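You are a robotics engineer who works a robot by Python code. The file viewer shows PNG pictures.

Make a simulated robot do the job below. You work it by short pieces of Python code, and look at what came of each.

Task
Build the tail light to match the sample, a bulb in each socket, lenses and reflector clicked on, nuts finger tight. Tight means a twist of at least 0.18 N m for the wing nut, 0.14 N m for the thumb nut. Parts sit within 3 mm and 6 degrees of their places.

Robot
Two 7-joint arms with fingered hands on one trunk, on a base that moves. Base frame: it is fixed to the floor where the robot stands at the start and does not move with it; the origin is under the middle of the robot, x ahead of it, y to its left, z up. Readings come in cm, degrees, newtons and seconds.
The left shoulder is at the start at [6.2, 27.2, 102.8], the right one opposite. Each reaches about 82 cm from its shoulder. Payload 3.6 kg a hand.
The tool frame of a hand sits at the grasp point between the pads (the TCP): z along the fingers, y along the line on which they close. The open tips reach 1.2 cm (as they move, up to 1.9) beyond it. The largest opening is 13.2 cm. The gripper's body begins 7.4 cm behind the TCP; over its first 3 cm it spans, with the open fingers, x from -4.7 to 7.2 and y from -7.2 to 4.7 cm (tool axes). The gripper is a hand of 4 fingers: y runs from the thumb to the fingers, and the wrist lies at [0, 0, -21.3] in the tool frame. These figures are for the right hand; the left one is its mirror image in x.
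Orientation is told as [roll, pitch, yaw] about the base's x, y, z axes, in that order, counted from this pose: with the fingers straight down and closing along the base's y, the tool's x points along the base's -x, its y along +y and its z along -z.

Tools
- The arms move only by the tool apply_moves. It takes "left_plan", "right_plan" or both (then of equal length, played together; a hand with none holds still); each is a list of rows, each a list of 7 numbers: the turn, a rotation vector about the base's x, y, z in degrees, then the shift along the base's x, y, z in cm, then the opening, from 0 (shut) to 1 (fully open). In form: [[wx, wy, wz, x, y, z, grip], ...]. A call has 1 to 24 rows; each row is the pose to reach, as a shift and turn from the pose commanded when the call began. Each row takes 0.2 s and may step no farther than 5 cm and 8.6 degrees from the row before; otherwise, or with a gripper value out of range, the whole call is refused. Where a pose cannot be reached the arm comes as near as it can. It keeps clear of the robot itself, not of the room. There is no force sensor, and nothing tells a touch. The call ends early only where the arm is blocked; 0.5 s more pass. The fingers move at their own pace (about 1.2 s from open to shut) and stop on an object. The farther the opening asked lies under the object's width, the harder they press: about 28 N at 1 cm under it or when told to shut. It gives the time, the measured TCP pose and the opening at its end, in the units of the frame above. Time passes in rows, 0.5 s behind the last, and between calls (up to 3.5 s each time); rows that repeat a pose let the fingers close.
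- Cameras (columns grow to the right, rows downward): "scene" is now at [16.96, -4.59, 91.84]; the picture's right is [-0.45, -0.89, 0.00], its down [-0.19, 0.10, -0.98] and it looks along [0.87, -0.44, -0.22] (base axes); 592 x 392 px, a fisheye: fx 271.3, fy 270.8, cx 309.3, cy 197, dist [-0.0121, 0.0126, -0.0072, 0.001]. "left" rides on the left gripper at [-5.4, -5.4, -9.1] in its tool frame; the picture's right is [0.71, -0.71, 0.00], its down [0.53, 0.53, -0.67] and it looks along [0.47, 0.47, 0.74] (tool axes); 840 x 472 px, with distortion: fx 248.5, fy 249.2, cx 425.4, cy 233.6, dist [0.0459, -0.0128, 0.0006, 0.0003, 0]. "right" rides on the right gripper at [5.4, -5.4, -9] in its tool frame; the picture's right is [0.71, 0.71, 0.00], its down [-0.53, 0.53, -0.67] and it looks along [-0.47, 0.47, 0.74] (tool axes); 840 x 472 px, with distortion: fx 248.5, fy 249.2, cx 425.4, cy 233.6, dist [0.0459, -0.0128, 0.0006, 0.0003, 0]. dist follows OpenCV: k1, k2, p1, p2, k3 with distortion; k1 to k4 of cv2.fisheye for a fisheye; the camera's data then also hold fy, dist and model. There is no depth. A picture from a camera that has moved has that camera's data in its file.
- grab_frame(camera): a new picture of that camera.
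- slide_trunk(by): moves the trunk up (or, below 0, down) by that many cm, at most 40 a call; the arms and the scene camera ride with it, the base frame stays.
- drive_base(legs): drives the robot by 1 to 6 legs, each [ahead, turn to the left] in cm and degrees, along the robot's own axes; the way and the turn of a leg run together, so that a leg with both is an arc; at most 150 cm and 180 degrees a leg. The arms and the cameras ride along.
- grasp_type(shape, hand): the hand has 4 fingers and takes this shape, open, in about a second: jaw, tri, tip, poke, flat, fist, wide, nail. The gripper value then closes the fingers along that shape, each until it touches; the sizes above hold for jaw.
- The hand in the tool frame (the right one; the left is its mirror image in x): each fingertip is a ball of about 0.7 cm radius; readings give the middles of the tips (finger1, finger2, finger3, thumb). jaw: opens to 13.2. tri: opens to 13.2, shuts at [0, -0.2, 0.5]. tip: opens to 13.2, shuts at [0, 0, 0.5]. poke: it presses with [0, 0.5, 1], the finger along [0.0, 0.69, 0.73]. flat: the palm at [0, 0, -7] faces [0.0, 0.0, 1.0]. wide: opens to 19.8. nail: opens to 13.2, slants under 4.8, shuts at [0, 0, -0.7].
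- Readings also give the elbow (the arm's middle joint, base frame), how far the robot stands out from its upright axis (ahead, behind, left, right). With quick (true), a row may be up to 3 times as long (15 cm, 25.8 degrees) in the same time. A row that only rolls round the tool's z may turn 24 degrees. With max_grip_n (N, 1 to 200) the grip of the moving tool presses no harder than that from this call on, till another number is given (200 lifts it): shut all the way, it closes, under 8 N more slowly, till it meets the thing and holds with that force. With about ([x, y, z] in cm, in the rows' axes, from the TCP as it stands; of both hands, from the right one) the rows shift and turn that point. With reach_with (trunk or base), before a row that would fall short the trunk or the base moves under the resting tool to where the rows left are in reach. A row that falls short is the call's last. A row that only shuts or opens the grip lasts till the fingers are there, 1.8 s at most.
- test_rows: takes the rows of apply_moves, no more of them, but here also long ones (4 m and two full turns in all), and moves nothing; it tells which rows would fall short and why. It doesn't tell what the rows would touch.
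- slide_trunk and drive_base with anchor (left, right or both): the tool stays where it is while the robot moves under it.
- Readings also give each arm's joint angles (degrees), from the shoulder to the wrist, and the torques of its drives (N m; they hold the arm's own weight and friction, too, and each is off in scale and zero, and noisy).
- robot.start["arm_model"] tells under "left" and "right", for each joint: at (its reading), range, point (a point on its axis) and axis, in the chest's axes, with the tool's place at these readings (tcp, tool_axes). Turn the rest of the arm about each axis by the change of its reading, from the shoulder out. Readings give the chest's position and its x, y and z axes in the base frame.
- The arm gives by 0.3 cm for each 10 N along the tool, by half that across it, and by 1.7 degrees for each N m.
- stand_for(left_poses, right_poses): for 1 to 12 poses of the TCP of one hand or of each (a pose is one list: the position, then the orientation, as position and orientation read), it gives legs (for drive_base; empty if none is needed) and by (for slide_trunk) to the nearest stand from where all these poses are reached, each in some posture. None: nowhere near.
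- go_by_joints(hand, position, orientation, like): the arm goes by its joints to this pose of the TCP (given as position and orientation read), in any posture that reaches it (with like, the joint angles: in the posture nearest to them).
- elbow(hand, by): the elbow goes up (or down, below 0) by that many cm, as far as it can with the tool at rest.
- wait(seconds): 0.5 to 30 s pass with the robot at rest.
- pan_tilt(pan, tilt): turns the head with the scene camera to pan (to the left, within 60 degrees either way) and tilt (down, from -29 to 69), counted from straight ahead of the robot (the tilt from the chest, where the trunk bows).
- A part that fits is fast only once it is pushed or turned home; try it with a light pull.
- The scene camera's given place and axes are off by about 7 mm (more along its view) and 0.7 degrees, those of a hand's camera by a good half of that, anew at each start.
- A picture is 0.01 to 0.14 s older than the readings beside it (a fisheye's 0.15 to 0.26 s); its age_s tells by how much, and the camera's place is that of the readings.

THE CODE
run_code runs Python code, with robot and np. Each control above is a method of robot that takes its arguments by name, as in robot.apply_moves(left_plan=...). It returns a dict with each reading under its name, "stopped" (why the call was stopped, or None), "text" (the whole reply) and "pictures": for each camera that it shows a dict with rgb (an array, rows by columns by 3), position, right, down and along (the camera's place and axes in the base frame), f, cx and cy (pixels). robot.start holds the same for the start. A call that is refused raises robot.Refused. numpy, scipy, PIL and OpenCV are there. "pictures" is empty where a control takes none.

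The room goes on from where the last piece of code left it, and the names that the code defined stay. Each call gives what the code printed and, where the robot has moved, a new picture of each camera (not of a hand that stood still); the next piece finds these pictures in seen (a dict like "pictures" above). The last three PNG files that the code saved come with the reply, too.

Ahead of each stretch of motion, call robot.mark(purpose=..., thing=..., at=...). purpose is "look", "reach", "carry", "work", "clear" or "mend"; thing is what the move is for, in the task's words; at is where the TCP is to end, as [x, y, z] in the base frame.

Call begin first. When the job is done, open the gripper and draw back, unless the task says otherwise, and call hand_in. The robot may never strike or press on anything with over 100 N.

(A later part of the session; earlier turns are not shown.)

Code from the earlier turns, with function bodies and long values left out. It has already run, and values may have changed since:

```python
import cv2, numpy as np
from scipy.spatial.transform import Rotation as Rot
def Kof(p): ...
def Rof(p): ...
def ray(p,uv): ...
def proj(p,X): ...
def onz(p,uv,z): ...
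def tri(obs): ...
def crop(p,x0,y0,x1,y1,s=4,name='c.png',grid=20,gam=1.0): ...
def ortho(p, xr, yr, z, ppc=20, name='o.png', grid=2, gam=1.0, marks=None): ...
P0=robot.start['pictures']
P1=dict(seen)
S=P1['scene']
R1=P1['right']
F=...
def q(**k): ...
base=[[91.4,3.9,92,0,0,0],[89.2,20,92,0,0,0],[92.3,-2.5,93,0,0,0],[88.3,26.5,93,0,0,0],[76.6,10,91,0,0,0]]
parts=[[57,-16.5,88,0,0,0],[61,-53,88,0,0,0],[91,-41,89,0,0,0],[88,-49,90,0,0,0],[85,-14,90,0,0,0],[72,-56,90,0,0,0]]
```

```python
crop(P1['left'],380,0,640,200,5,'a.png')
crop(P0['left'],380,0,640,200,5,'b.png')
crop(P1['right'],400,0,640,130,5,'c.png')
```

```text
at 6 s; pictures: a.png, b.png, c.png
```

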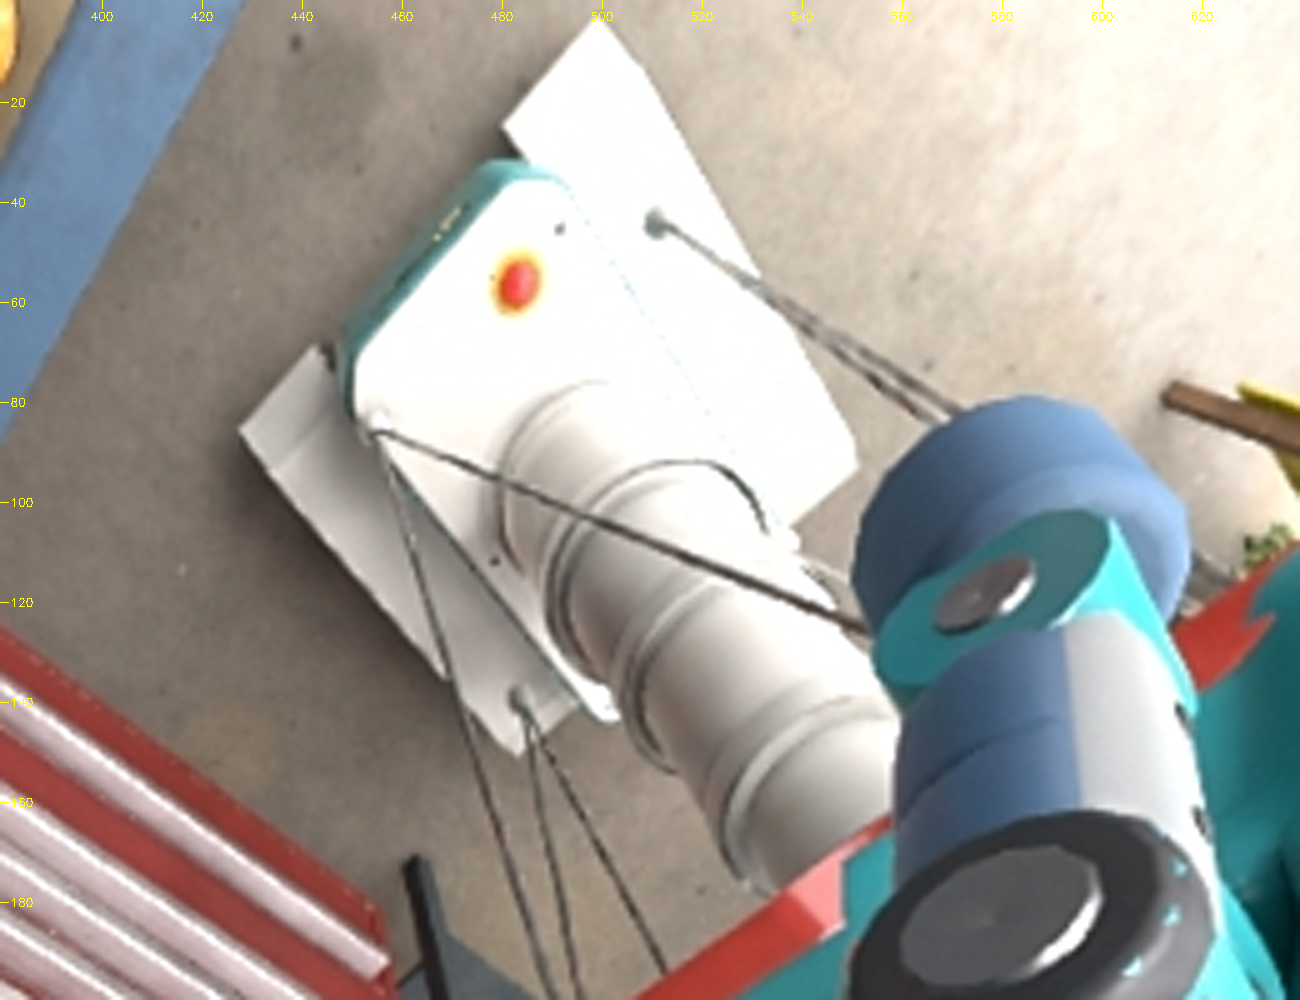

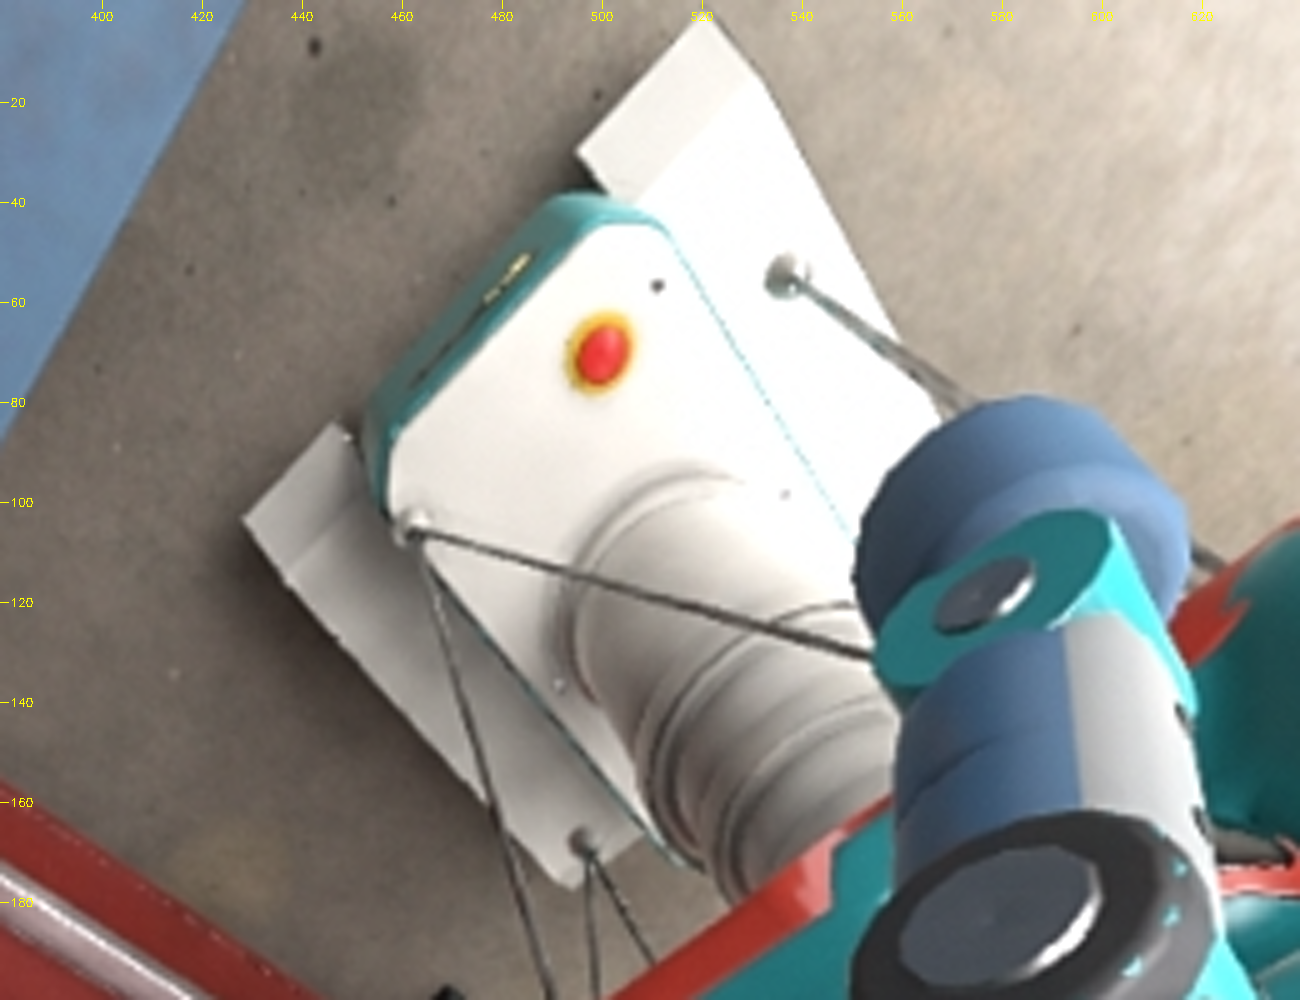

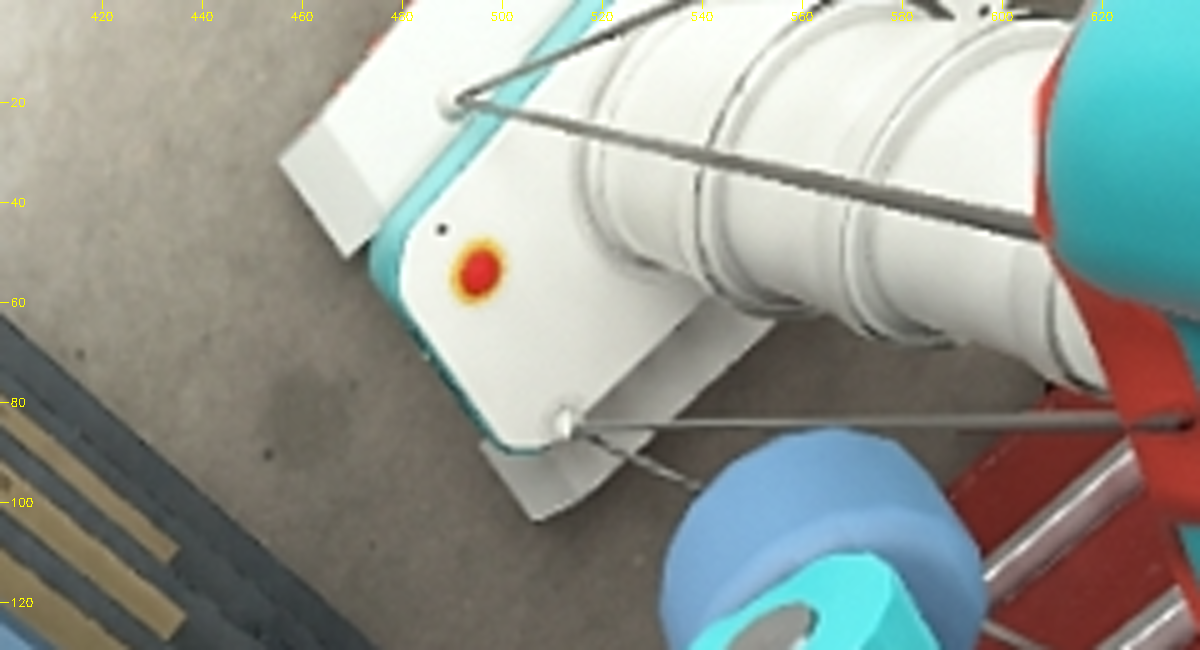

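```python
print(tri([(P1['left'],(427.5,85.5)),(P0['left'],(428.3,103.5)),(P1['right'],(507,103.5))]))
print(tri([(P1['left'],(499,3)),(P0['left'],(521.5,3)),(P1['right'],(455.3,31.5))]))
print(tri([(P1['left'],(483,150.5)),(P0['left'],(494,177.5))]))
from scipy.optimize import least_squares
AM=robot.start['arm_model']['left']
AT=np.array(AM['at']);RG=np.array(AM['range']);PT=np.array(AM['point']);AX=np.array(AM['axis']);AX/=np.linalg.norm(AX,axis=1,keepdims=True)
def rodr(a,t):
    K=np.array([[0,-a[2],a[1]],[a[2],0,-a[0]],[-a[1],a[0],0]]);return np.eye(3)+np.sin(t)*K+(1-np.cos(t))*K@K
def fk(qd):
    R=np.eye(3);t=np.zeros(3);pts=[]
    for i in range(7):
        pts.append(R@PT[i]+t)
        Ri=rodr(AX[i],np.radians(qd[i]-AT[i])); t=t+R@(PT[i]-Ri@PT[i]); R=R@Ri
    return R@np.array(AM['tcp'])+t, R@np.array(AM['tool_axes']).T, np.array(pts)
print(fk([129.8, 35.6, -76.1, 58.8, -54.2, 115.2, -29.6])[:2])
D0=np.diag([-1.,1,-1])
def Rori(o): return Rot.from_euler('xyz',o,degrees=True).as_matrix()@D0
def ori(R): return Rot.from_matrix(R@D0).as_euler('xyz',degrees=True)
TA=np.radians(7.7); U=np.array([np.cos(TA),np.sin(TA),0]); V=np.array([-np.sin(TA),np.cos(TA),0])
def uv2b(u,v,z=0): return u*U+v*V+np.array([0,0,z])
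def b2uv(p): p=np.array(p,float); return np.array([p@U,p@V,p[2]])
def ik_pos(pc,q0):
    def f(x):
        p,R,_=fk(np.r_[x,0]); m=np.minimum(x-RG[:6,0],RG[:6,1]-x)
        return np.r_[(p-pc),30*(R[:,2]-[0,0,-1]),0.02*np.maximum(0,25-m),0.001*(x-q0[:6])]
    r=least_squares(f,np.clip(q0[:6],RG[:6,0]+1,RG[:6,1]-1),bounds=(RG[:6,0],RG[:6,1]))
    p,R,pts=fk(np.r_[r.x,0]); return r.x,np.linalg.norm(p-pc),pts[3],ori(R)[2]
T={'indL':(88.3,26.5,93),'studL':(89.2,20,92),'studR':(91.4,3.9,92),'indR':(92.3,-2.5,93),'refl':(76.6,10,91),'washer':(57,-16.5,88),'wing':(61,-53,88),'sp':(91,-41,89),'olens':(88,-49,90),'rlens':(85,-14,90),'hous':(72,-56,90),'ind':(59,-28,89)}
def check(u,v,hd,cz):
    c=uv2b(u,v,cz); Rz=Rot.from_euler('z',hd+7.7,degrees=True).as_matrix()
    for k,p in T.items():
        pc=Rz.T@(np.array(p)-c)
        for q0 in ([20,60,0,40,0,60,0],[20,60,60,40,-60,60,0],[100,60,-76,58,-54,90,0]):
            x,e,el,yw=ik_pos(pc,np.array(q0,float))
            print(k,x.round(),'err %.2f'%e,'elbow z %.0f'%(el[2]+cz),'yaw@0 %.0f'%((yw+hd+7.7+180)%360-180))
check(20,-12,-90,120)
```

```text
(array([24.28, 22.62,  7.56]), [0.36, 0.5, 0.86])
(array([ 24.23, -21.47,   8.2 ]), [0.54, 1.04, 1.53])
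(array([-23.79,  22.54,  11.39]), [0.12, 0.12])
(array([41.01,  7.36, 17.16]), array([[-1., -0.,  0.],
       [-0.,  1., -0.],
       [-0., -0., -1.]]))
indL [-55.  68. -80.   2.  42.  90.] err 6.00 elbow z 115 yaw@0 130
indL [ -56.   31.   89.   75. -124.  106.] err 0.01 elbow z 108 yaw@0 97
indL [  56.  147. -147.   84.  -28.   42.] err 5.59 elbow z 136 yaw@0 107
studL [-48.  71. -14.   2. -30.  91.] err 7.96 elbow z 114 yaw@0 122
studL [ -55.   31.   81.   85. -120.  104.] err 0.01 elbow z 108 yaw@0 85
studL [ -12.  112. -122.   85.   57.   52.] err 0.00 elbow z 130 yaw@0 160
studR [-16. 127. -89.  98.  28.  32.] err 0.00 elbow z 136 yaw@0 126
studR [ -53.   42.   65.   98. -113.  101.] err 0.01 elbow z 109 yaw@0 56
studR [   3.  127. -102.   98.   13.   30.] err 0.00 elbow z 137 yaw@0 116
indR [ -51.   50.   59.   98. -109.   99.] err 0.01 elbow z 111 yaw@0 46
indR [ -51.   50.   59.   98. -109.   99.] err 0.01 elbow z 111 yaw@0 46
indR [ 13. 130. -97.  99. -15.  31.] err 0.01 elbow z 138 yaw@0 86
refl [-37. 127. -90. 126.  82.  35.] err 0.01 elbow z 136 yaw@0 -169
refl [ -59.   13.   72.  125. -116.  107.] err 0.02 elbow z 105 yaw@0 61
refl [ -20.  128. -103.  125. -103.  -30.] err 0.01 elbow z 137 yaw@0 9
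washer [ -66.  147.    9.  144. -140.   24.] err 4.51 elbow z 134 yaw@0 -96
washer [ -27.   54.   -1.  144. -125.  100.] err 5.60 elbow z 103 yaw@0 -28
washer [  88.   89. -147.  144. -134.   40.] err 5.98 elbow z 128 yaw@0 -73
wing [  52.   56.  -56.   89. -106.   86.] err 0.00 elbow z 112 yaw@0 -32
wing [  48.   54.  -48.   89. -110.   90.] err 0.00 elbow z 110 yaw@0 -30
wing [ 76.  62. -94.  89. -87.  64.] err 0.00 elbow z 122 yaw@0 -34
sp [ 33.  80. -44.  66. -91.  77.] err 0.00 elbow z 117 yaw@0 17
sp [  23.   69.  -15.   65. -110.   90.] err 0.00 elbow z 111 yaw@0 19
sp [ 65.  86. -97.  67. -66.  61.] err 0.00 elbow z 123 yaw@0 20
olens [ 50.  70. -54.  53. -93.  80.] err 0.00 elbow z 116 yaw@0 16
olens [  42.   62.  -28.   53. -112.   90.] err 0.00 elbow z 112 yaw@0 18
olens [ 68.  73. -94.  53. -68.  67.] err 0.00 elbow z 121 yaw@0 18
rlens [ 17. 127. -81. 116. -62.  27.] err 0.00 elbow z 136 yaw@0 28
rlens [ -46.   57.   42.  114. -109.   94.] err 0.00 elbow z 110 yaw@0 20
rlens [ 37. 126. -97. 116. -70.  32.] err 0.00 elbow z 135 yaw@0 23
hous [ 57.  60. -57.  68. -99.  84.] err 0.00 elbow z 115 yaw@0 -10
hous [  51.   55.  -43.   68. -109.   90.] err 0.00 elbow z 112 yaw@0 -9
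hous [ 76.  63. -94.  69. -77.  67.] err 0.00 elbow z 122 yaw@0 -10
ind [ -63.  142.   26.  138. -109.   35.] err 0.04 elbow z 134 yaw@0 -72
ind [   5.   74.  -25.  143. -115.   91.] err 0.02 elbow z 111 yaw@0 -51
ind [  89.   88. -126.  144. -117.   53.] err 0.11 elbow z 129 yaw@0 -69
at 6 s; pictures: none, as the robot has not moved
```

```python
def ik2(pc,q0):
    def f(x):
        p,R,_=fk(np.r_[x,0]); m=np.minimum(x-RG[:6,0],RG[:6,1]-x)
        return np.r_[3*(p-pc),100*(R[:,2]-[0,0,-1]),0.01*np.maximum(0,40-m)]
    r=least_squares(f,np.clip(q0[:6],RG[:6,0]+1,RG[:6,1]-1),bounds=(RG[:6,0],RG[:6,1]),max_nfev=60)
    p,R,pts=fk(np.r_[r.x,0]); m=np.minimum(r.x-RG[:6,0],RG[:6,1]-r.x)
    return r.x,np.linalg.norm(p-pc),m.min()
def check2(u,v,hd,cz):
    c=uv2b(u,v,cz); Rz=Rot.from_euler('z',hd+7.7,degrees=True).as_matrix(); out=[]
    for k,p in T.items():
        pc=Rz.T@(np.array(p)-c); best=None
        for q0 in ([-30,40,50,80,-100,90],[40,55,-40,80,-100,85]):
            x,e,m=ik2(pc,np.array(q0,float))
            sc=m if e<0.1 else -e
            if x[1]<100 and (best is None or sc>best[0]): best=(sc,x)
        out.append('%s %.0f'%(k,best[0]) if best else k+' -')
    print((u,v,hd,cz),' | '.join(out))
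for cz in (118,124,130):
    for (u,v,hd) in ((21,-10,-90),(21,-4,-90),(21,4,-90),(18.5,-14,-80),(16,-20,-70),(14,-24,-60)):
        check2(u,v,hd,cz)
```

```text
(21, -10, -90, 118) indL 7 | studL 9 | studR 11 | indR 14 | refl 4 | washer -6 | wing 40 | sp 39 | olens 36 | rlens 19 | hous 39 | ind 1
(21, -4, -90, 118) indL 8 | studL 9 | studR 14 | indR 18 | refl 5 | washer -2 | wing 38 | sp 38 | olens -1 | rlens 26 | hous 24 | ind 13
(21, 4, -90, 118) indL 8 | studL 11 | studR 19 | indR 25 | refl 8 | washer 6 | wing -1 | sp -3 | olens -6 | rlens 40 | hous -5 | ind 30
(18.5, -14, -80, 118) indL 10 | studL 12 | studR 17 | indR 20 | refl 6 | washer -5 | wing 40 | sp 40 | olens 33 | rlens 27 | hous 38 | ind 4
(16, -20, -70, 118) indL 16 | studL 18 | studR 24 | indR 29 | refl 11 | washer -4 | wing 40 | sp 40 | olens 22 | rlens 39 | hous 40 | ind 4
(14, -24, -60, 118) indL 29 | studL 29 | studR 40 | indR 40 | refl 17 | washer -2 | wing 40 | sp 13 | olens -2 | rlens 40 | hous 40 | ind 9
(21, -10, -90, 124) indL 13 | studL 13 | studR 16 | indR 18 | refl 8 | washer -3 | wing 40 | sp 40 | olens 40 | rlens 23 | hous 40 | ind 7
(21, -4, -90, 124) indL 12 | studL 14 | studR 18 | indR 21 | refl 9 | washer 0 | wing 40 | sp 28 | olens -2 | rlens 31 | hous -0 | ind 18
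(21, 4, -90, 124) indL 13 | studL 15 | studR 23 | indR 29 | refl 11 | washer 12 | wing -2 | sp -4 | olens -7 | rlens 49 | hous -6 | ind 35
(18.5, -14, -80, 124) indL 16 | studL 18 | studR 21 | indR 24 | refl 11 | washer -2 | wing 40 | sp 40 | olens 19 | rlens 33 | hous 40 | ind 10
(16, -20, -70, 124) indL 22 | studL 24 | studR 29 | indR 34 | refl 15 | washer -1 | wing 40 | sp 36 | olens -1 | rlens 45 | hous 39 | ind 10
(14, -24, -60, 124) indL 36 | studL 43 | studR 43 | indR 40 | refl 21 | washer 0 | wing 40 | sp -1 | olens -2 | rlens 40 | hous 35 | ind 14
(21, -10, -90, 130) indL 38 | studL 18 | studR 21 | indR 22 | refl 11 | washer 2 | wing 40 | sp 40 | olens 23 | rlens 28 | hous 44 | ind 15
(21, -4, -90, 130) indL 17 | studL 19 | studR 23 | indR 26 | refl 12 | washer 8 | wing 44 | sp -1 | olens -3 | rlens 37 | hous -2 | ind 25
(21, 4, -90, 130) indL 18 | studL 21 | studR 28 | indR 35 | refl 15 | washer 20 | wing -3 | sp -5 | olens -8 | rlens 55 | hous -7 | ind 40
(18.5, -14, -80, 130) indL 32 | studL 23 | studR 26 | indR 29 | refl 15 | washer 4 | wing 40 | sp 32 | olens -1 | rlens 43 | hous 36 | ind 18
(16, -20, -70, 130) indL 40 | studL 29 | studR 35 | indR 50 | refl 20 | washer 5 | wing 40 | sp 10 | olens -2 | rlens 50 | hous 36 | ind 18
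(14, -24, -60, 130) indL 22 | studL 42 | studR 49 | indR 42 | refl 26 | washer 9 | wing 41 | sp -2 | olens -4 | rlens 45 | hous -0 | ind 22
at 6 s; pictures: none, as the robot has not moved
```

```python
crop(P1['scene'],260,40,420,180,6,'a.png')
crop(P1['right'],270,180,520,360,5,'b.png')
crop(P1['right'],230,0,560,220,4,'c.png',gam=0.7)
```

```text
at 6 s; pictures: a.png, b.png, c.png
```

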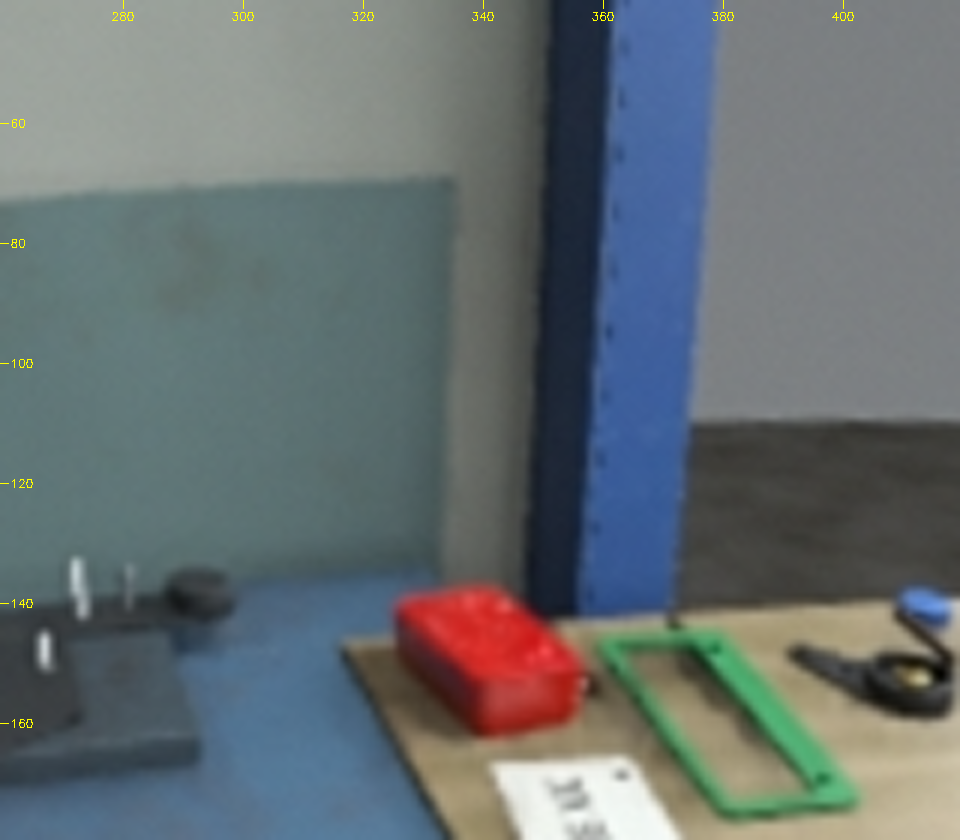

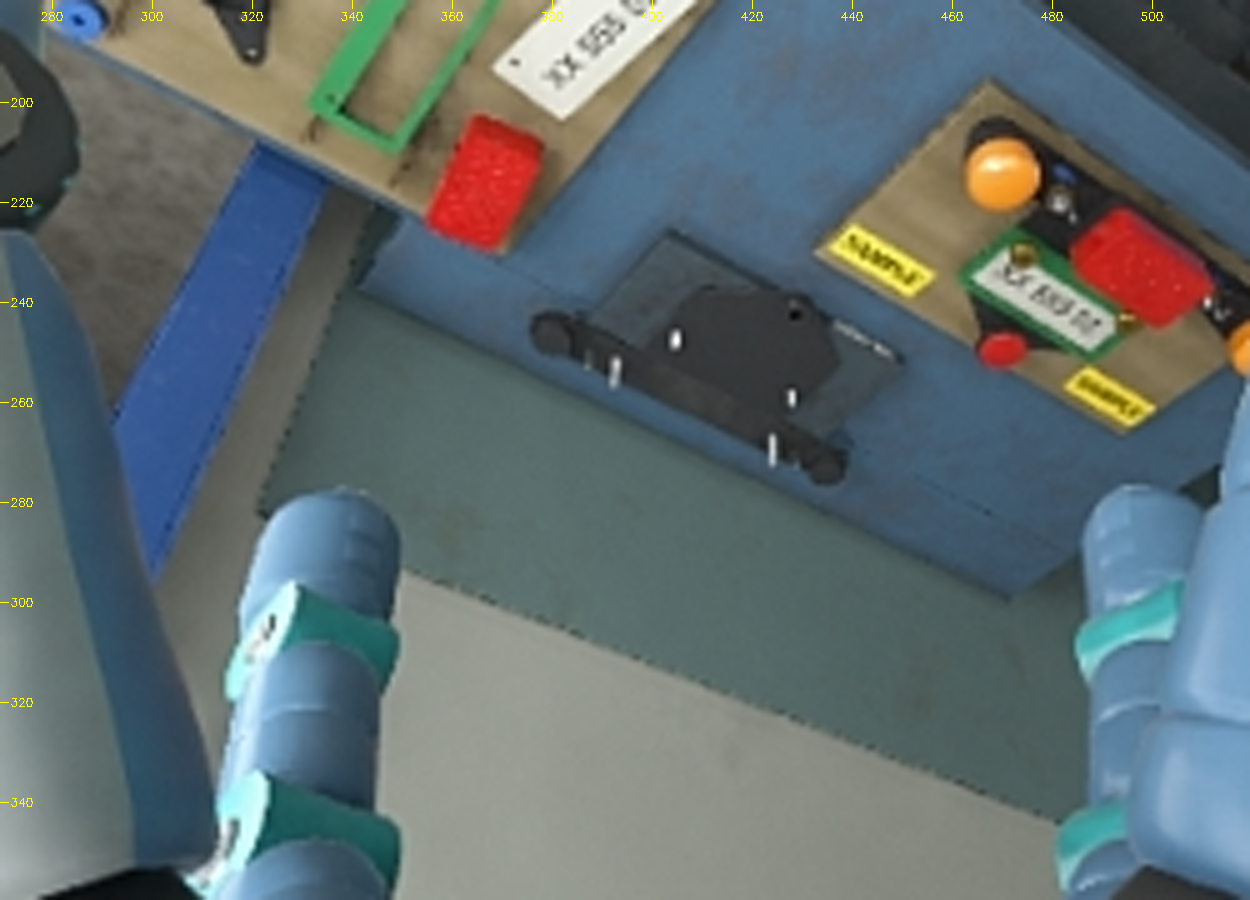

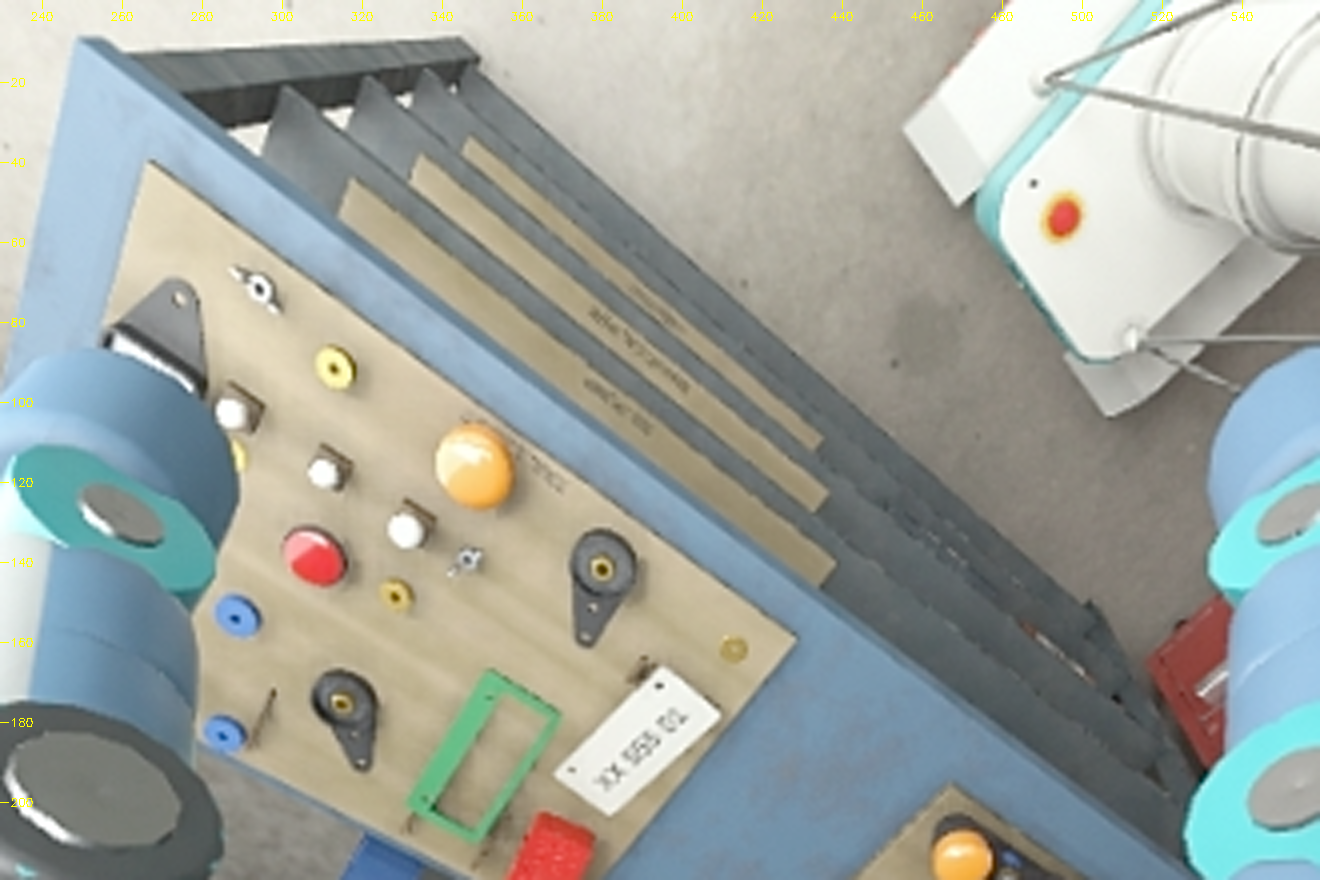

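```python
for k,o in {'paint':[(P1['scene'],(335.5,69)),(P1['right'],(321.3,281.5)),(P0['scene'],(220.5,87))],
 'topback':[(P1['scene'],(332,134.5)),(P1['right'],(341,237))],
 'topNR':[(P1['right'],(249.3,9)),(P0['right'],(112,14)),(P0['scene'],(451,160.5))],
 'foot':[(P1['right'],(349.5,14.5)),(P0['right'],(333.5,17))]}.items():
    X,e=tri(o); print(k,X,b2uv(X),e)
print(b2uv(onz(P1['right'],(349.5,14.5),0)[0]), b2uv(onz(P1['right'],(502,149.5),0)[0]))
for uv in ((249.3,9),(450,170),(520,219)): print(b2uv(onz(P1['right'],uv,86.8)[0]))
for uv in ((60,274),(300,256),(532,203)): print(b2uv(onz(P1['scene'],uv,86.8)[0]))
for cz in (124,127,130):
  for a in ((17.5,-17,-78),(17.5,-19,-78),(16.5,-20,-74)): check2(*a,cz)
```

```text
paint [102.17 -16.3  108.77] [ 99.07 -29.84 108.77] [0.44, 1.02, 0.77]
topback [101.6  -15.23  86.45] [ 98.64 -28.7   86.45] [0.87, 0.87]
topNR [ 56.85 -65.34  87.47] [ 47.58 -72.36  87.47] [0.15, 0.11, 0.26]
foot [ 60.88 -64.71 -19.77] [ 51.66 -72.28 -19.77] [0.01, 0.01]
[ 48.63 -69.07   0.  ] [48.09 40.72  0.  ]
[ 47.94 -72.59  86.8 ]
[ 49.88 -12.43  86.8 ]
[49.18 22.4  86.8 ]
[48.26 42.67 86.8 ]
[47.13 -8.3  86.8 ]
[ 47.24 -73.05  86.8 ]
(17.5, -17, -78, 124) indL 17 | studL 19 | studR 22 | indR 25 | refl 12 | washer -3 | wing 40 | sp 40 | olens 32 | rlens 32 | hous 40 | ind 7
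(17.5, -19, -78, 124) indL 18 | studL 18 | studR 21 | indR 23 | refl 12 | washer -3 | wing 40 | sp 40 | olens 40 | rlens 29 | hous 40 | ind 4
(16.5, -20, -74, 124) indL 19 | studL 21 | studR 24 | indR 28 | refl 13 | washer -2 | wing 40 | sp 40 | olens 32 | rlens 35 | hous 40 | ind 6
(17.5, -17, -78, 127) indL 21 | studL 21 | studR 24 | indR 27 | refl 14 | washer -1 | wing 40 | sp 40 | olens 22 | rlens 35 | hous 40 | ind 11
(17.5, -19, -78, 127) indL 40 | studL 21 | studR 23 | indR 26 | refl 14 | washer -1 | wing 40 | sp 40 | olens 38 | rlens 31 | hous 40 | ind 8
(16.5, -20, -74, 127) indL 46 | studL 24 | studR 27 | indR 30 | refl 16 | washer -0 | wing 40 | sp 40 | olens 23 | rlens 39 | hous 40 | ind 10
(17.5, -17, -78, 130) indL 31 | studL 25 | studR 27 | indR 30 | refl 16 | washer 3 | wing 40 | sp 38 | olens -0 | rlens 38 | hous 43 | ind 15
(17.5, -19, -78, 130) indL 28 | studL 24 | studR 26 | indR 28 | refl 16 | washer 2 | wing 40 | sp 40 | olens 29 | rlens 34 | hous 42 | ind 12
(16.5, -20, -74, 130) indL 40 | studL 27 | studR 30 | indR 33 | refl 18 | washer 3 | wing 40 | sp 36 | olens -0 | rlens 47 | hous 42 | ind 14
at 6 s; pictures: none, as the robot has not moved
```

```python
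crop(P0['left'],250,0,360,120,9,'a.png',gam=0.55)
crop(P0['scene'],10,120,130,200,10,'b.png',gam=0.55)
crop(P1['scene'],90,190,260,250,8,'c.png',gam=0.55)
```

```text
at 6 s; pictures: a.png, b.png, c.png
```

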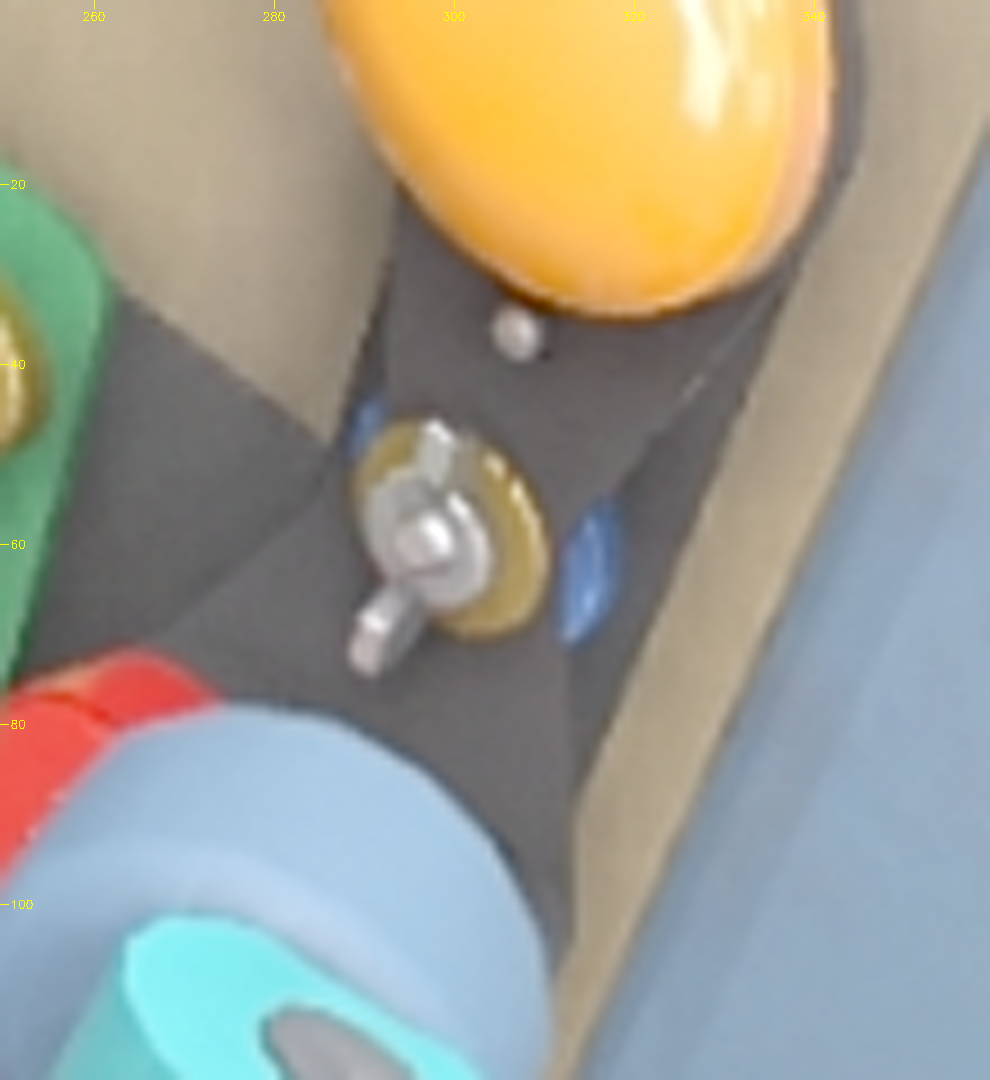

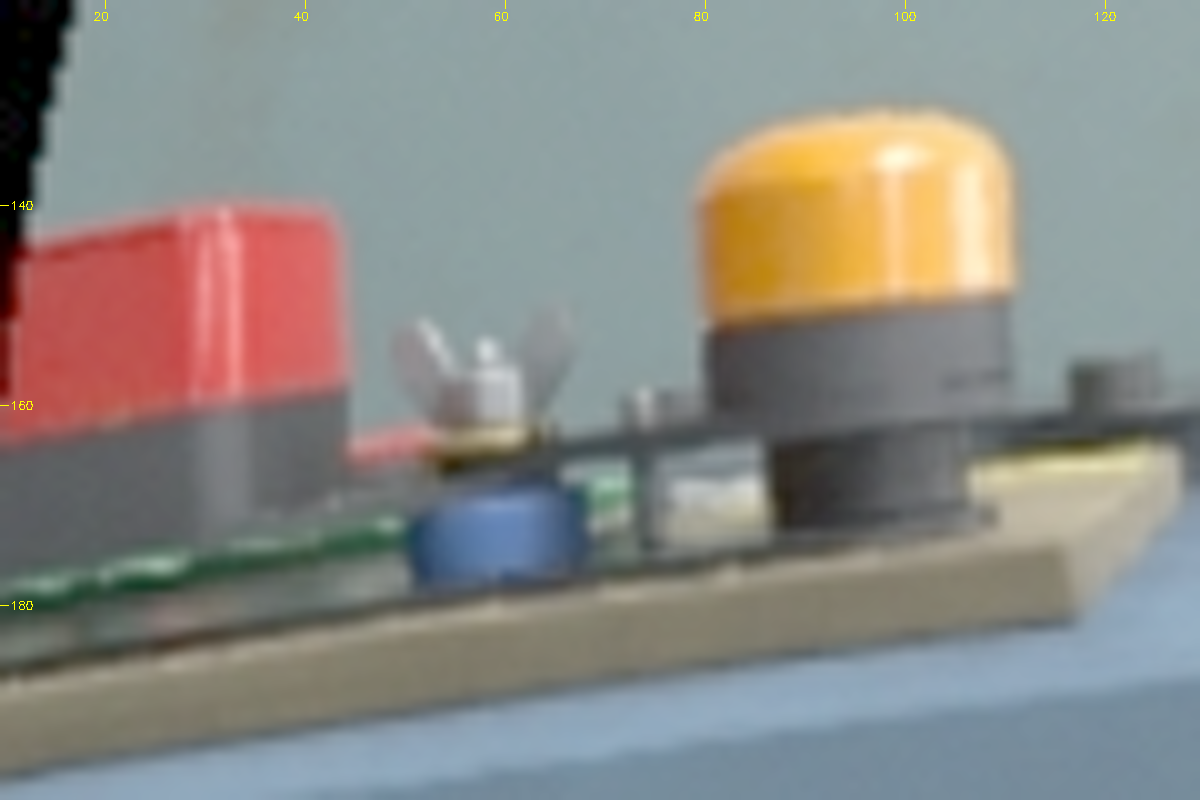

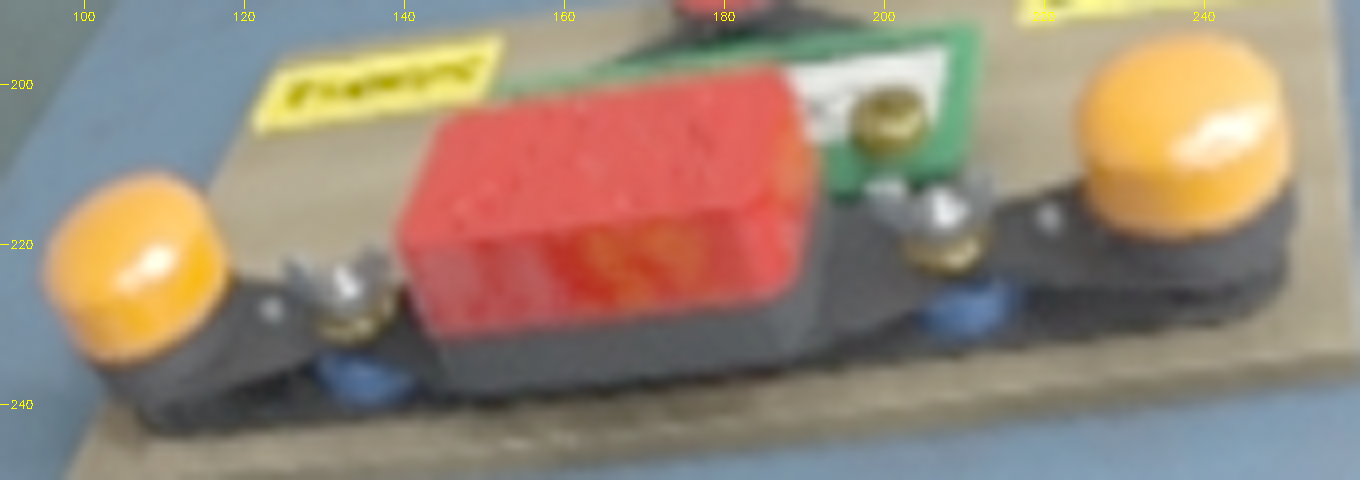

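```python
robot.mark(purpose='reach',thing='tail light parts',at=[39,-49,150])
r=robot.drive_base(legs=[[22.05,-68.3],[6,0]]); print(r['text'])
r=robot.pan_tilt(pan=60,tilt=35); print(r['text'])
```

```text
time_s: 11.9
left_position: [43.38, -51.37, 149.66]
left_orientation: [0.0, 0.0, -70.5]
left_opening: 13.19
left_shape: jaw
left_fingertips: [[-7.31, 0.0, 0.5], [-0.03, 7.3, 0.55], [7.34, 0.0, 0.46], [-0.02, -7.2, 0.5]]
left_joint angles: [129.7, 35.3, -76.1, 58.5, -54.4, 115.2, -29.8]
left_joint torques: [10.42, 5.32, 5.7, -2.17, 0.01, 0.03, -0.03]
left_elbow: [58.14, -30.33, 157.15]
right_position: [2.47, -58.9, 152.43]
right_orientation: [0.0, 0.2, -70.4]
right_opening: 13.2
right_shape: jaw
right_fingertips: [[7.2, 0.02, 0.46], [0.03, 7.22, 0.52], [-7.2, 0.04, 0.53], [-0.05, -7.41, 0.45]]
right_joint angles: [153.8, 74.4, -116.1, 81.0, 136.4, -115.1, -56.7]
right_joint torques: [7.37, -4.57, 3.95, -2.46, -0.02, 0.0, 0.06]
right_elbow: [-16.43, -42.19, 159.86]
trunk travel left (down, up): [-60.5, 7.0]
robot x, y, heading: [22.39, -14.96, -70.7]
stands out: [49.5, 25.9, 35.2, 53.7]
chest position: [22.56, -14.79, 132.82]
chest axes: [[0.3335, -0.9428, -0.0024], [0.9428, 0.3335, 0.0], [0.0008, -0.0023, 1.0]]
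head pan, tilt: [-4.9, 35.9]
stopped in leg 2: the robot was blocked; the commanded pose is now the measured one
time_s: 13.7
left_position: [43.38, -51.31, 149.57]
left_orientation: [0.0, 0.0, -70.5]
left_opening: 13.19
left_shape: jaw
left_fingertips: [[-7.31, 0.0, 0.5], [-0.03, 7.3, 0.55], [7.34, 0.0, 0.46], [-0.02, -7.2, 0.5]]
left_joint angles: [129.6, 35.4, -76.1, 58.6, -54.4, 115.1, -29.8]
left_joint torques: [10.36, 5.34, 5.68, -1.96, 0.01, 0.02, -0.04]
left_elbow: [58.14, -30.33, 157.15]
right_position: [2.39, -58.78, 152.37]
right_orientation: [0.0, 0.2, -70.5]
right_opening: 13.2
right_shape: jaw
right_fingertips: [[7.2, 0.02, 0.46], [0.03, 7.22, 0.52], [-7.2, 0.04, 0.53], [-0.05, -7.41, 0.45]]
right_joint angles: [153.7, 74.4, -116.1, 81.1, 136.4, -115.1, -56.7]
right_joint torques: [7.4, -4.68, 3.96, -2.31, -0.02, -0.01, 0.05]
right_elbow: [-16.43, -42.19, 159.86]
trunk travel left (down, up): [-60.5, 7.0]
robot x, y, heading: [22.39, -14.97, -70.7]
stands out: [49.5, 25.9, 35.2, 53.7]
chest position: [22.69, -14.76, 132.86]
chest axes: [[0.3333, -0.9428, -0.0018], [0.9428, 0.3333, 0.0], [0.0006, -0.0017, 1.0]]
head pan, tilt: [59.9, 34.9]
at 14 s; pictures: scene, right, left
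```

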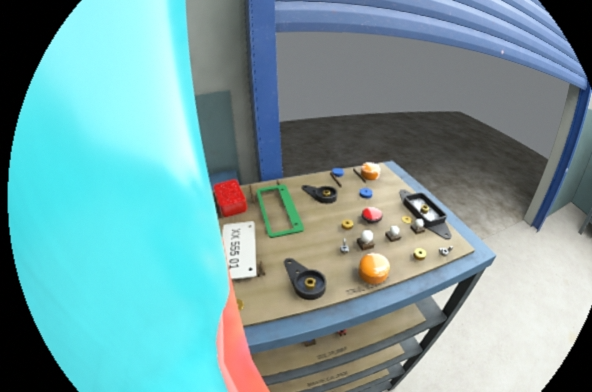

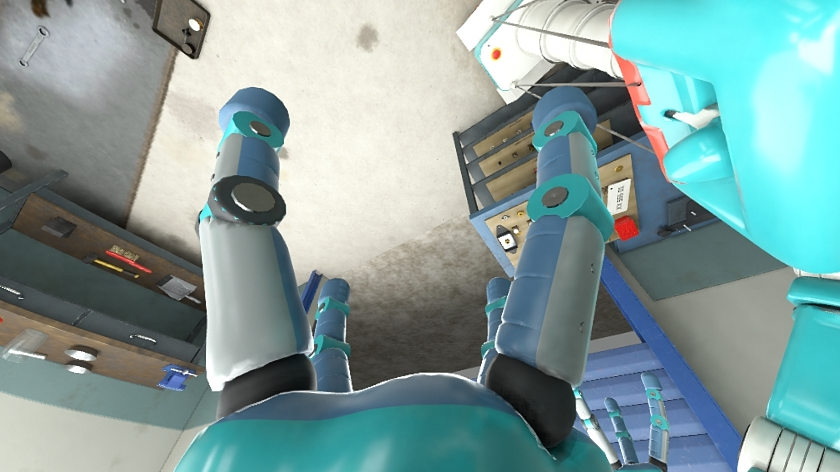

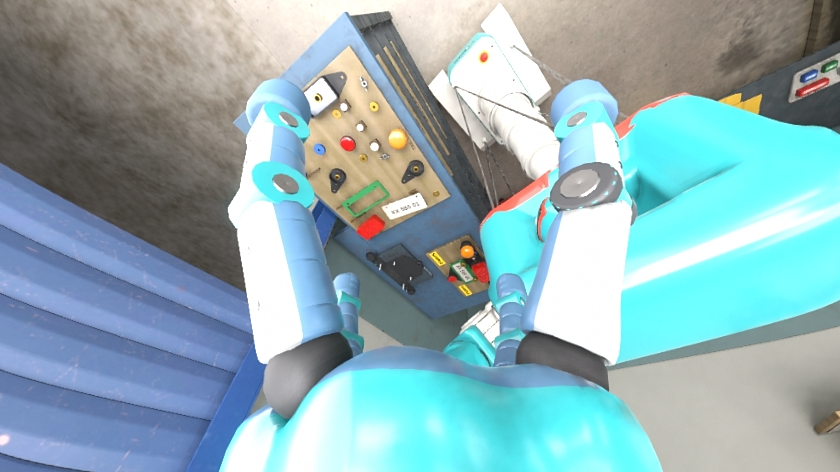

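```python
P2=dict(seen)
crop(P2['left'],330,0,560,190,5,'a.png',gam=0.7)
crop(P2['right'],430,20,600,160,6,'b.png',gam=0.7)
ortho(P2['left'],(35,105),(-70,60),87.5,10,'c.png',5)
print(b2uv(onz(P2['left'],(347,12),86.8)[0]), b2uv([22.39,-14.96,0]))
```

```text
[ 46.6 -71.1  86.8] [ 20.18 -17.83   0.  ]
at 14 s; pictures: a.png, b.png, c.png
```

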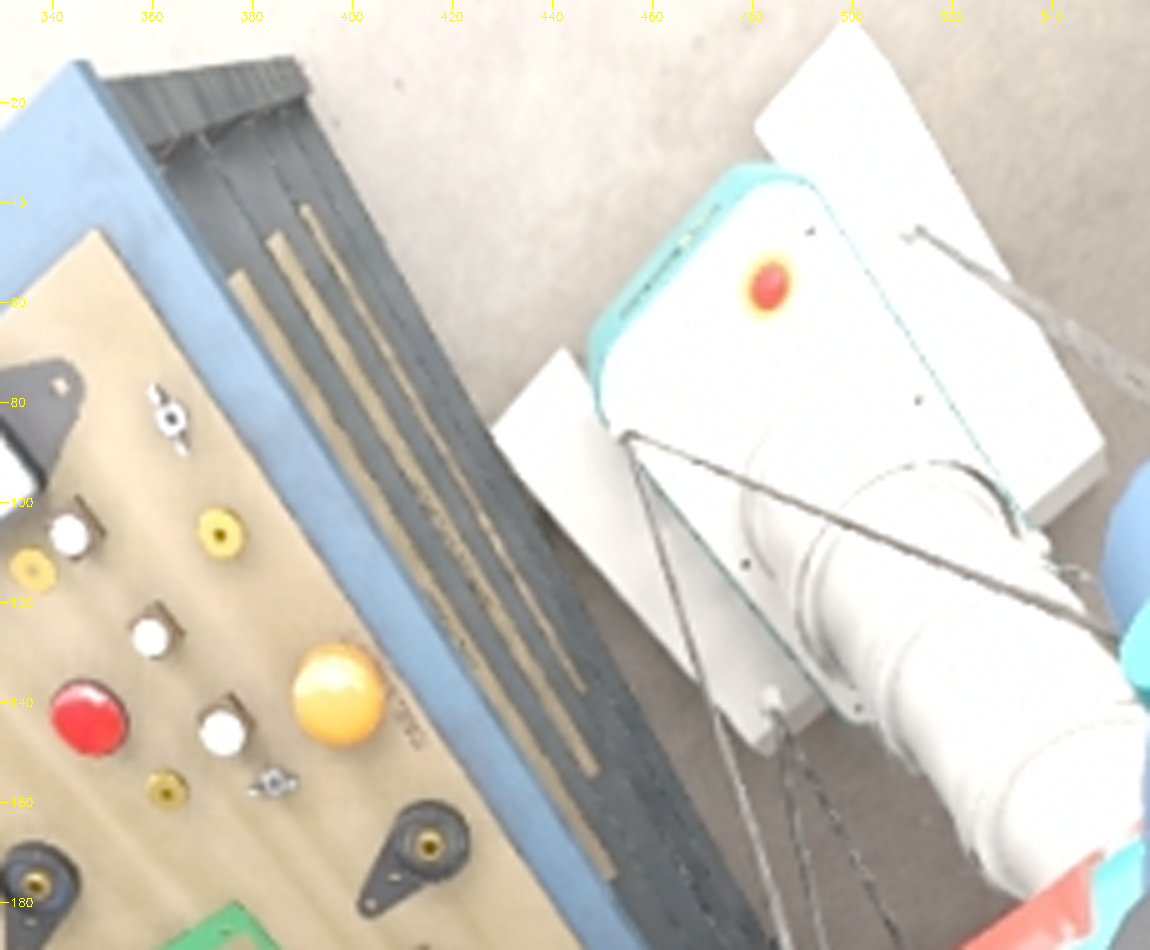

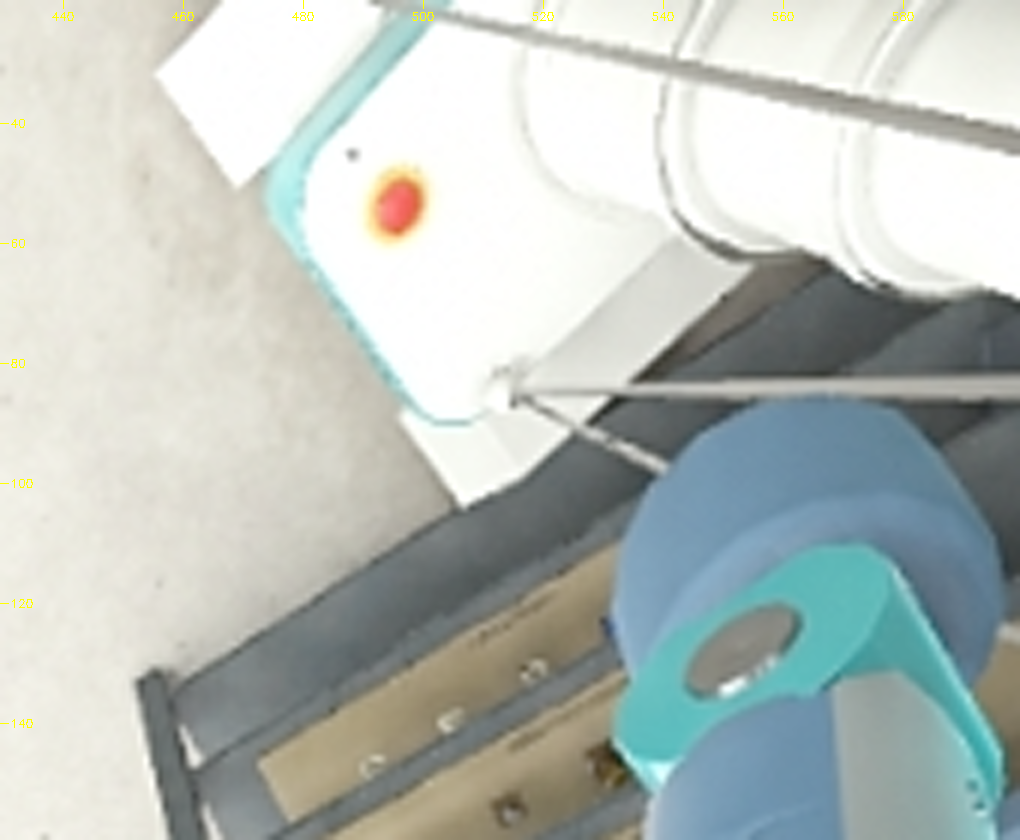

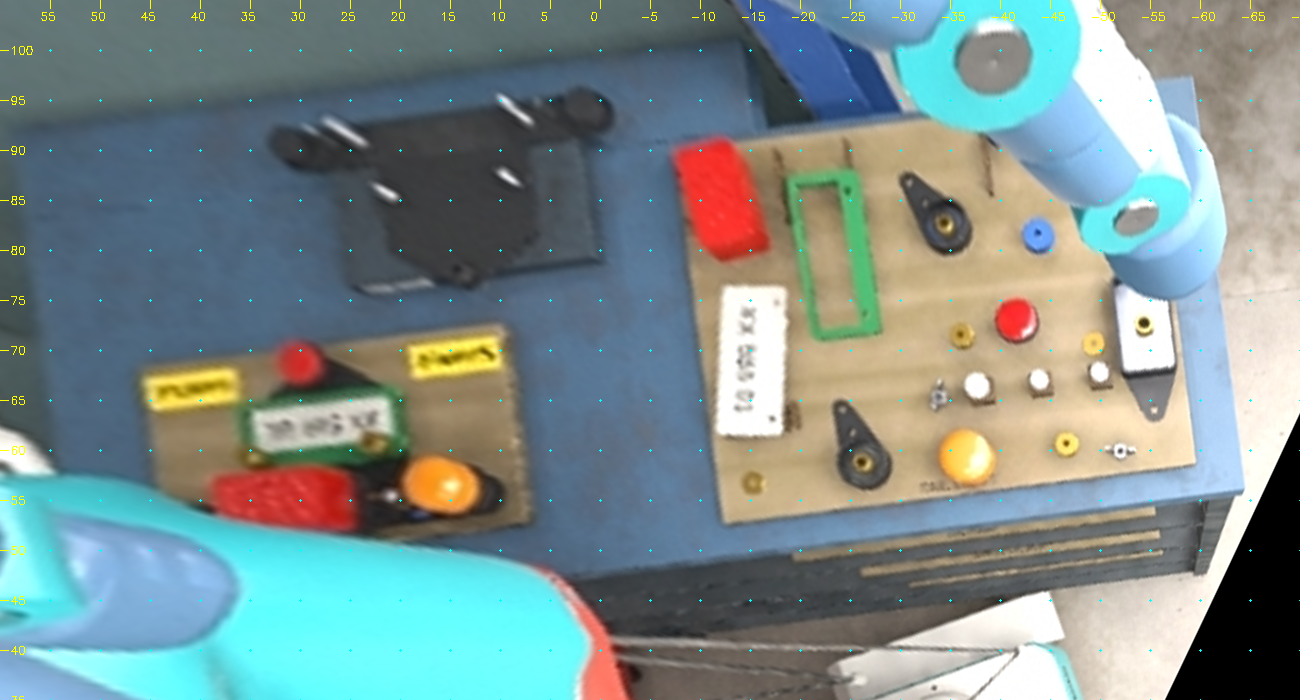

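```python
for cz in (124,127,130,132.8):
  for a in ((20.2,-17.8,-78.4),(19.6,-15,-78.4)): check2(*a,cz)
print(onz(P2['left'],(428,85.5),7.6), b2uv(onz(P2['left'],(428,85.5),7.6)[0]))
r=robot.test_rows(left_plan=[[0,0,0,25,35,-45,1]]); print(r['text'])
```

```text
(20.2, -17.8, -78.4, 124) indL 15 | studL 17 | studR 19 | indR 22 | refl 10 | washer -4 | wing 40 | sp 40 | olens 40 | rlens 28 | hous 40 | ind 4
(19.6, -15, -78.4, 124) indL 16 | studL 17 | studR 21 | indR 24 | refl 11 | washer -2 | wing 40 | sp 40 | olens 30 | rlens 33 | hous 40 | ind 9
(20.2, -17.8, -78.4, 127) indL 19 | studL 19 | studR 21 | indR 24 | refl 13 | washer -2 | wing 40 | sp 40 | olens 40 | rlens 31 | hous 40 | ind 8
(19.6, -15, -78.4, 127) indL 19 | studL 20 | studR 23 | indR 26 | refl 13 | washer -0 | wing 40 | sp 40 | olens 18 | rlens 37 | hous 40 | ind 12
(20.2, -17.8, -78.4, 130) indL 35 | studL 22 | studR 24 | indR 26 | refl 14 | washer 0 | wing 40 | sp 40 | olens 37 | rlens 34 | hous 41 | ind 12
(19.6, -15, -78.4, 130) indL 21 | studL 23 | studR 26 | indR 29 | refl 15 | washer 3 | wing 40 | sp 39 | olens -1 | rlens 41 | hous 40 | ind 17
(20.2, -17.8, -78.4, 132.8) indL 36 | studL 28 | studR 27 | indR 29 | refl 16 | washer 5 | wing 40 | sp 42 | olens 27 | rlens 41 | hous 44 | ind 16
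(19.6, -15, -78.4, 132.8) indL 32 | studL 24 | studR 28 | indR 32 | refl 16 | washer 8 | wing 41 | sp 30 | olens -1 | rlens 44 | hous 32 | ind 21
[[ 52.26 -29.63   7.6 ]] [ 47.82 -36.36   7.6 ]
left hand would fall short: row 1 (row 1: joint 4 at its end (1 is at the shoulder); short by 25.0 cm and 0.0 degrees; the last pose is in reach with the trunk moved by 5.0 cm; with reach_with the robot looks for a place from which the rows are in reach)
left fingertips at the last pose, as now bent (base frame): [[70.7, -23.2, 104.2], [75.2, -13.8, 104.2], [65.8, -9.4, 104.2], [61.4, -18.7, 104.2]]
at 14 s; pictures: scene
```

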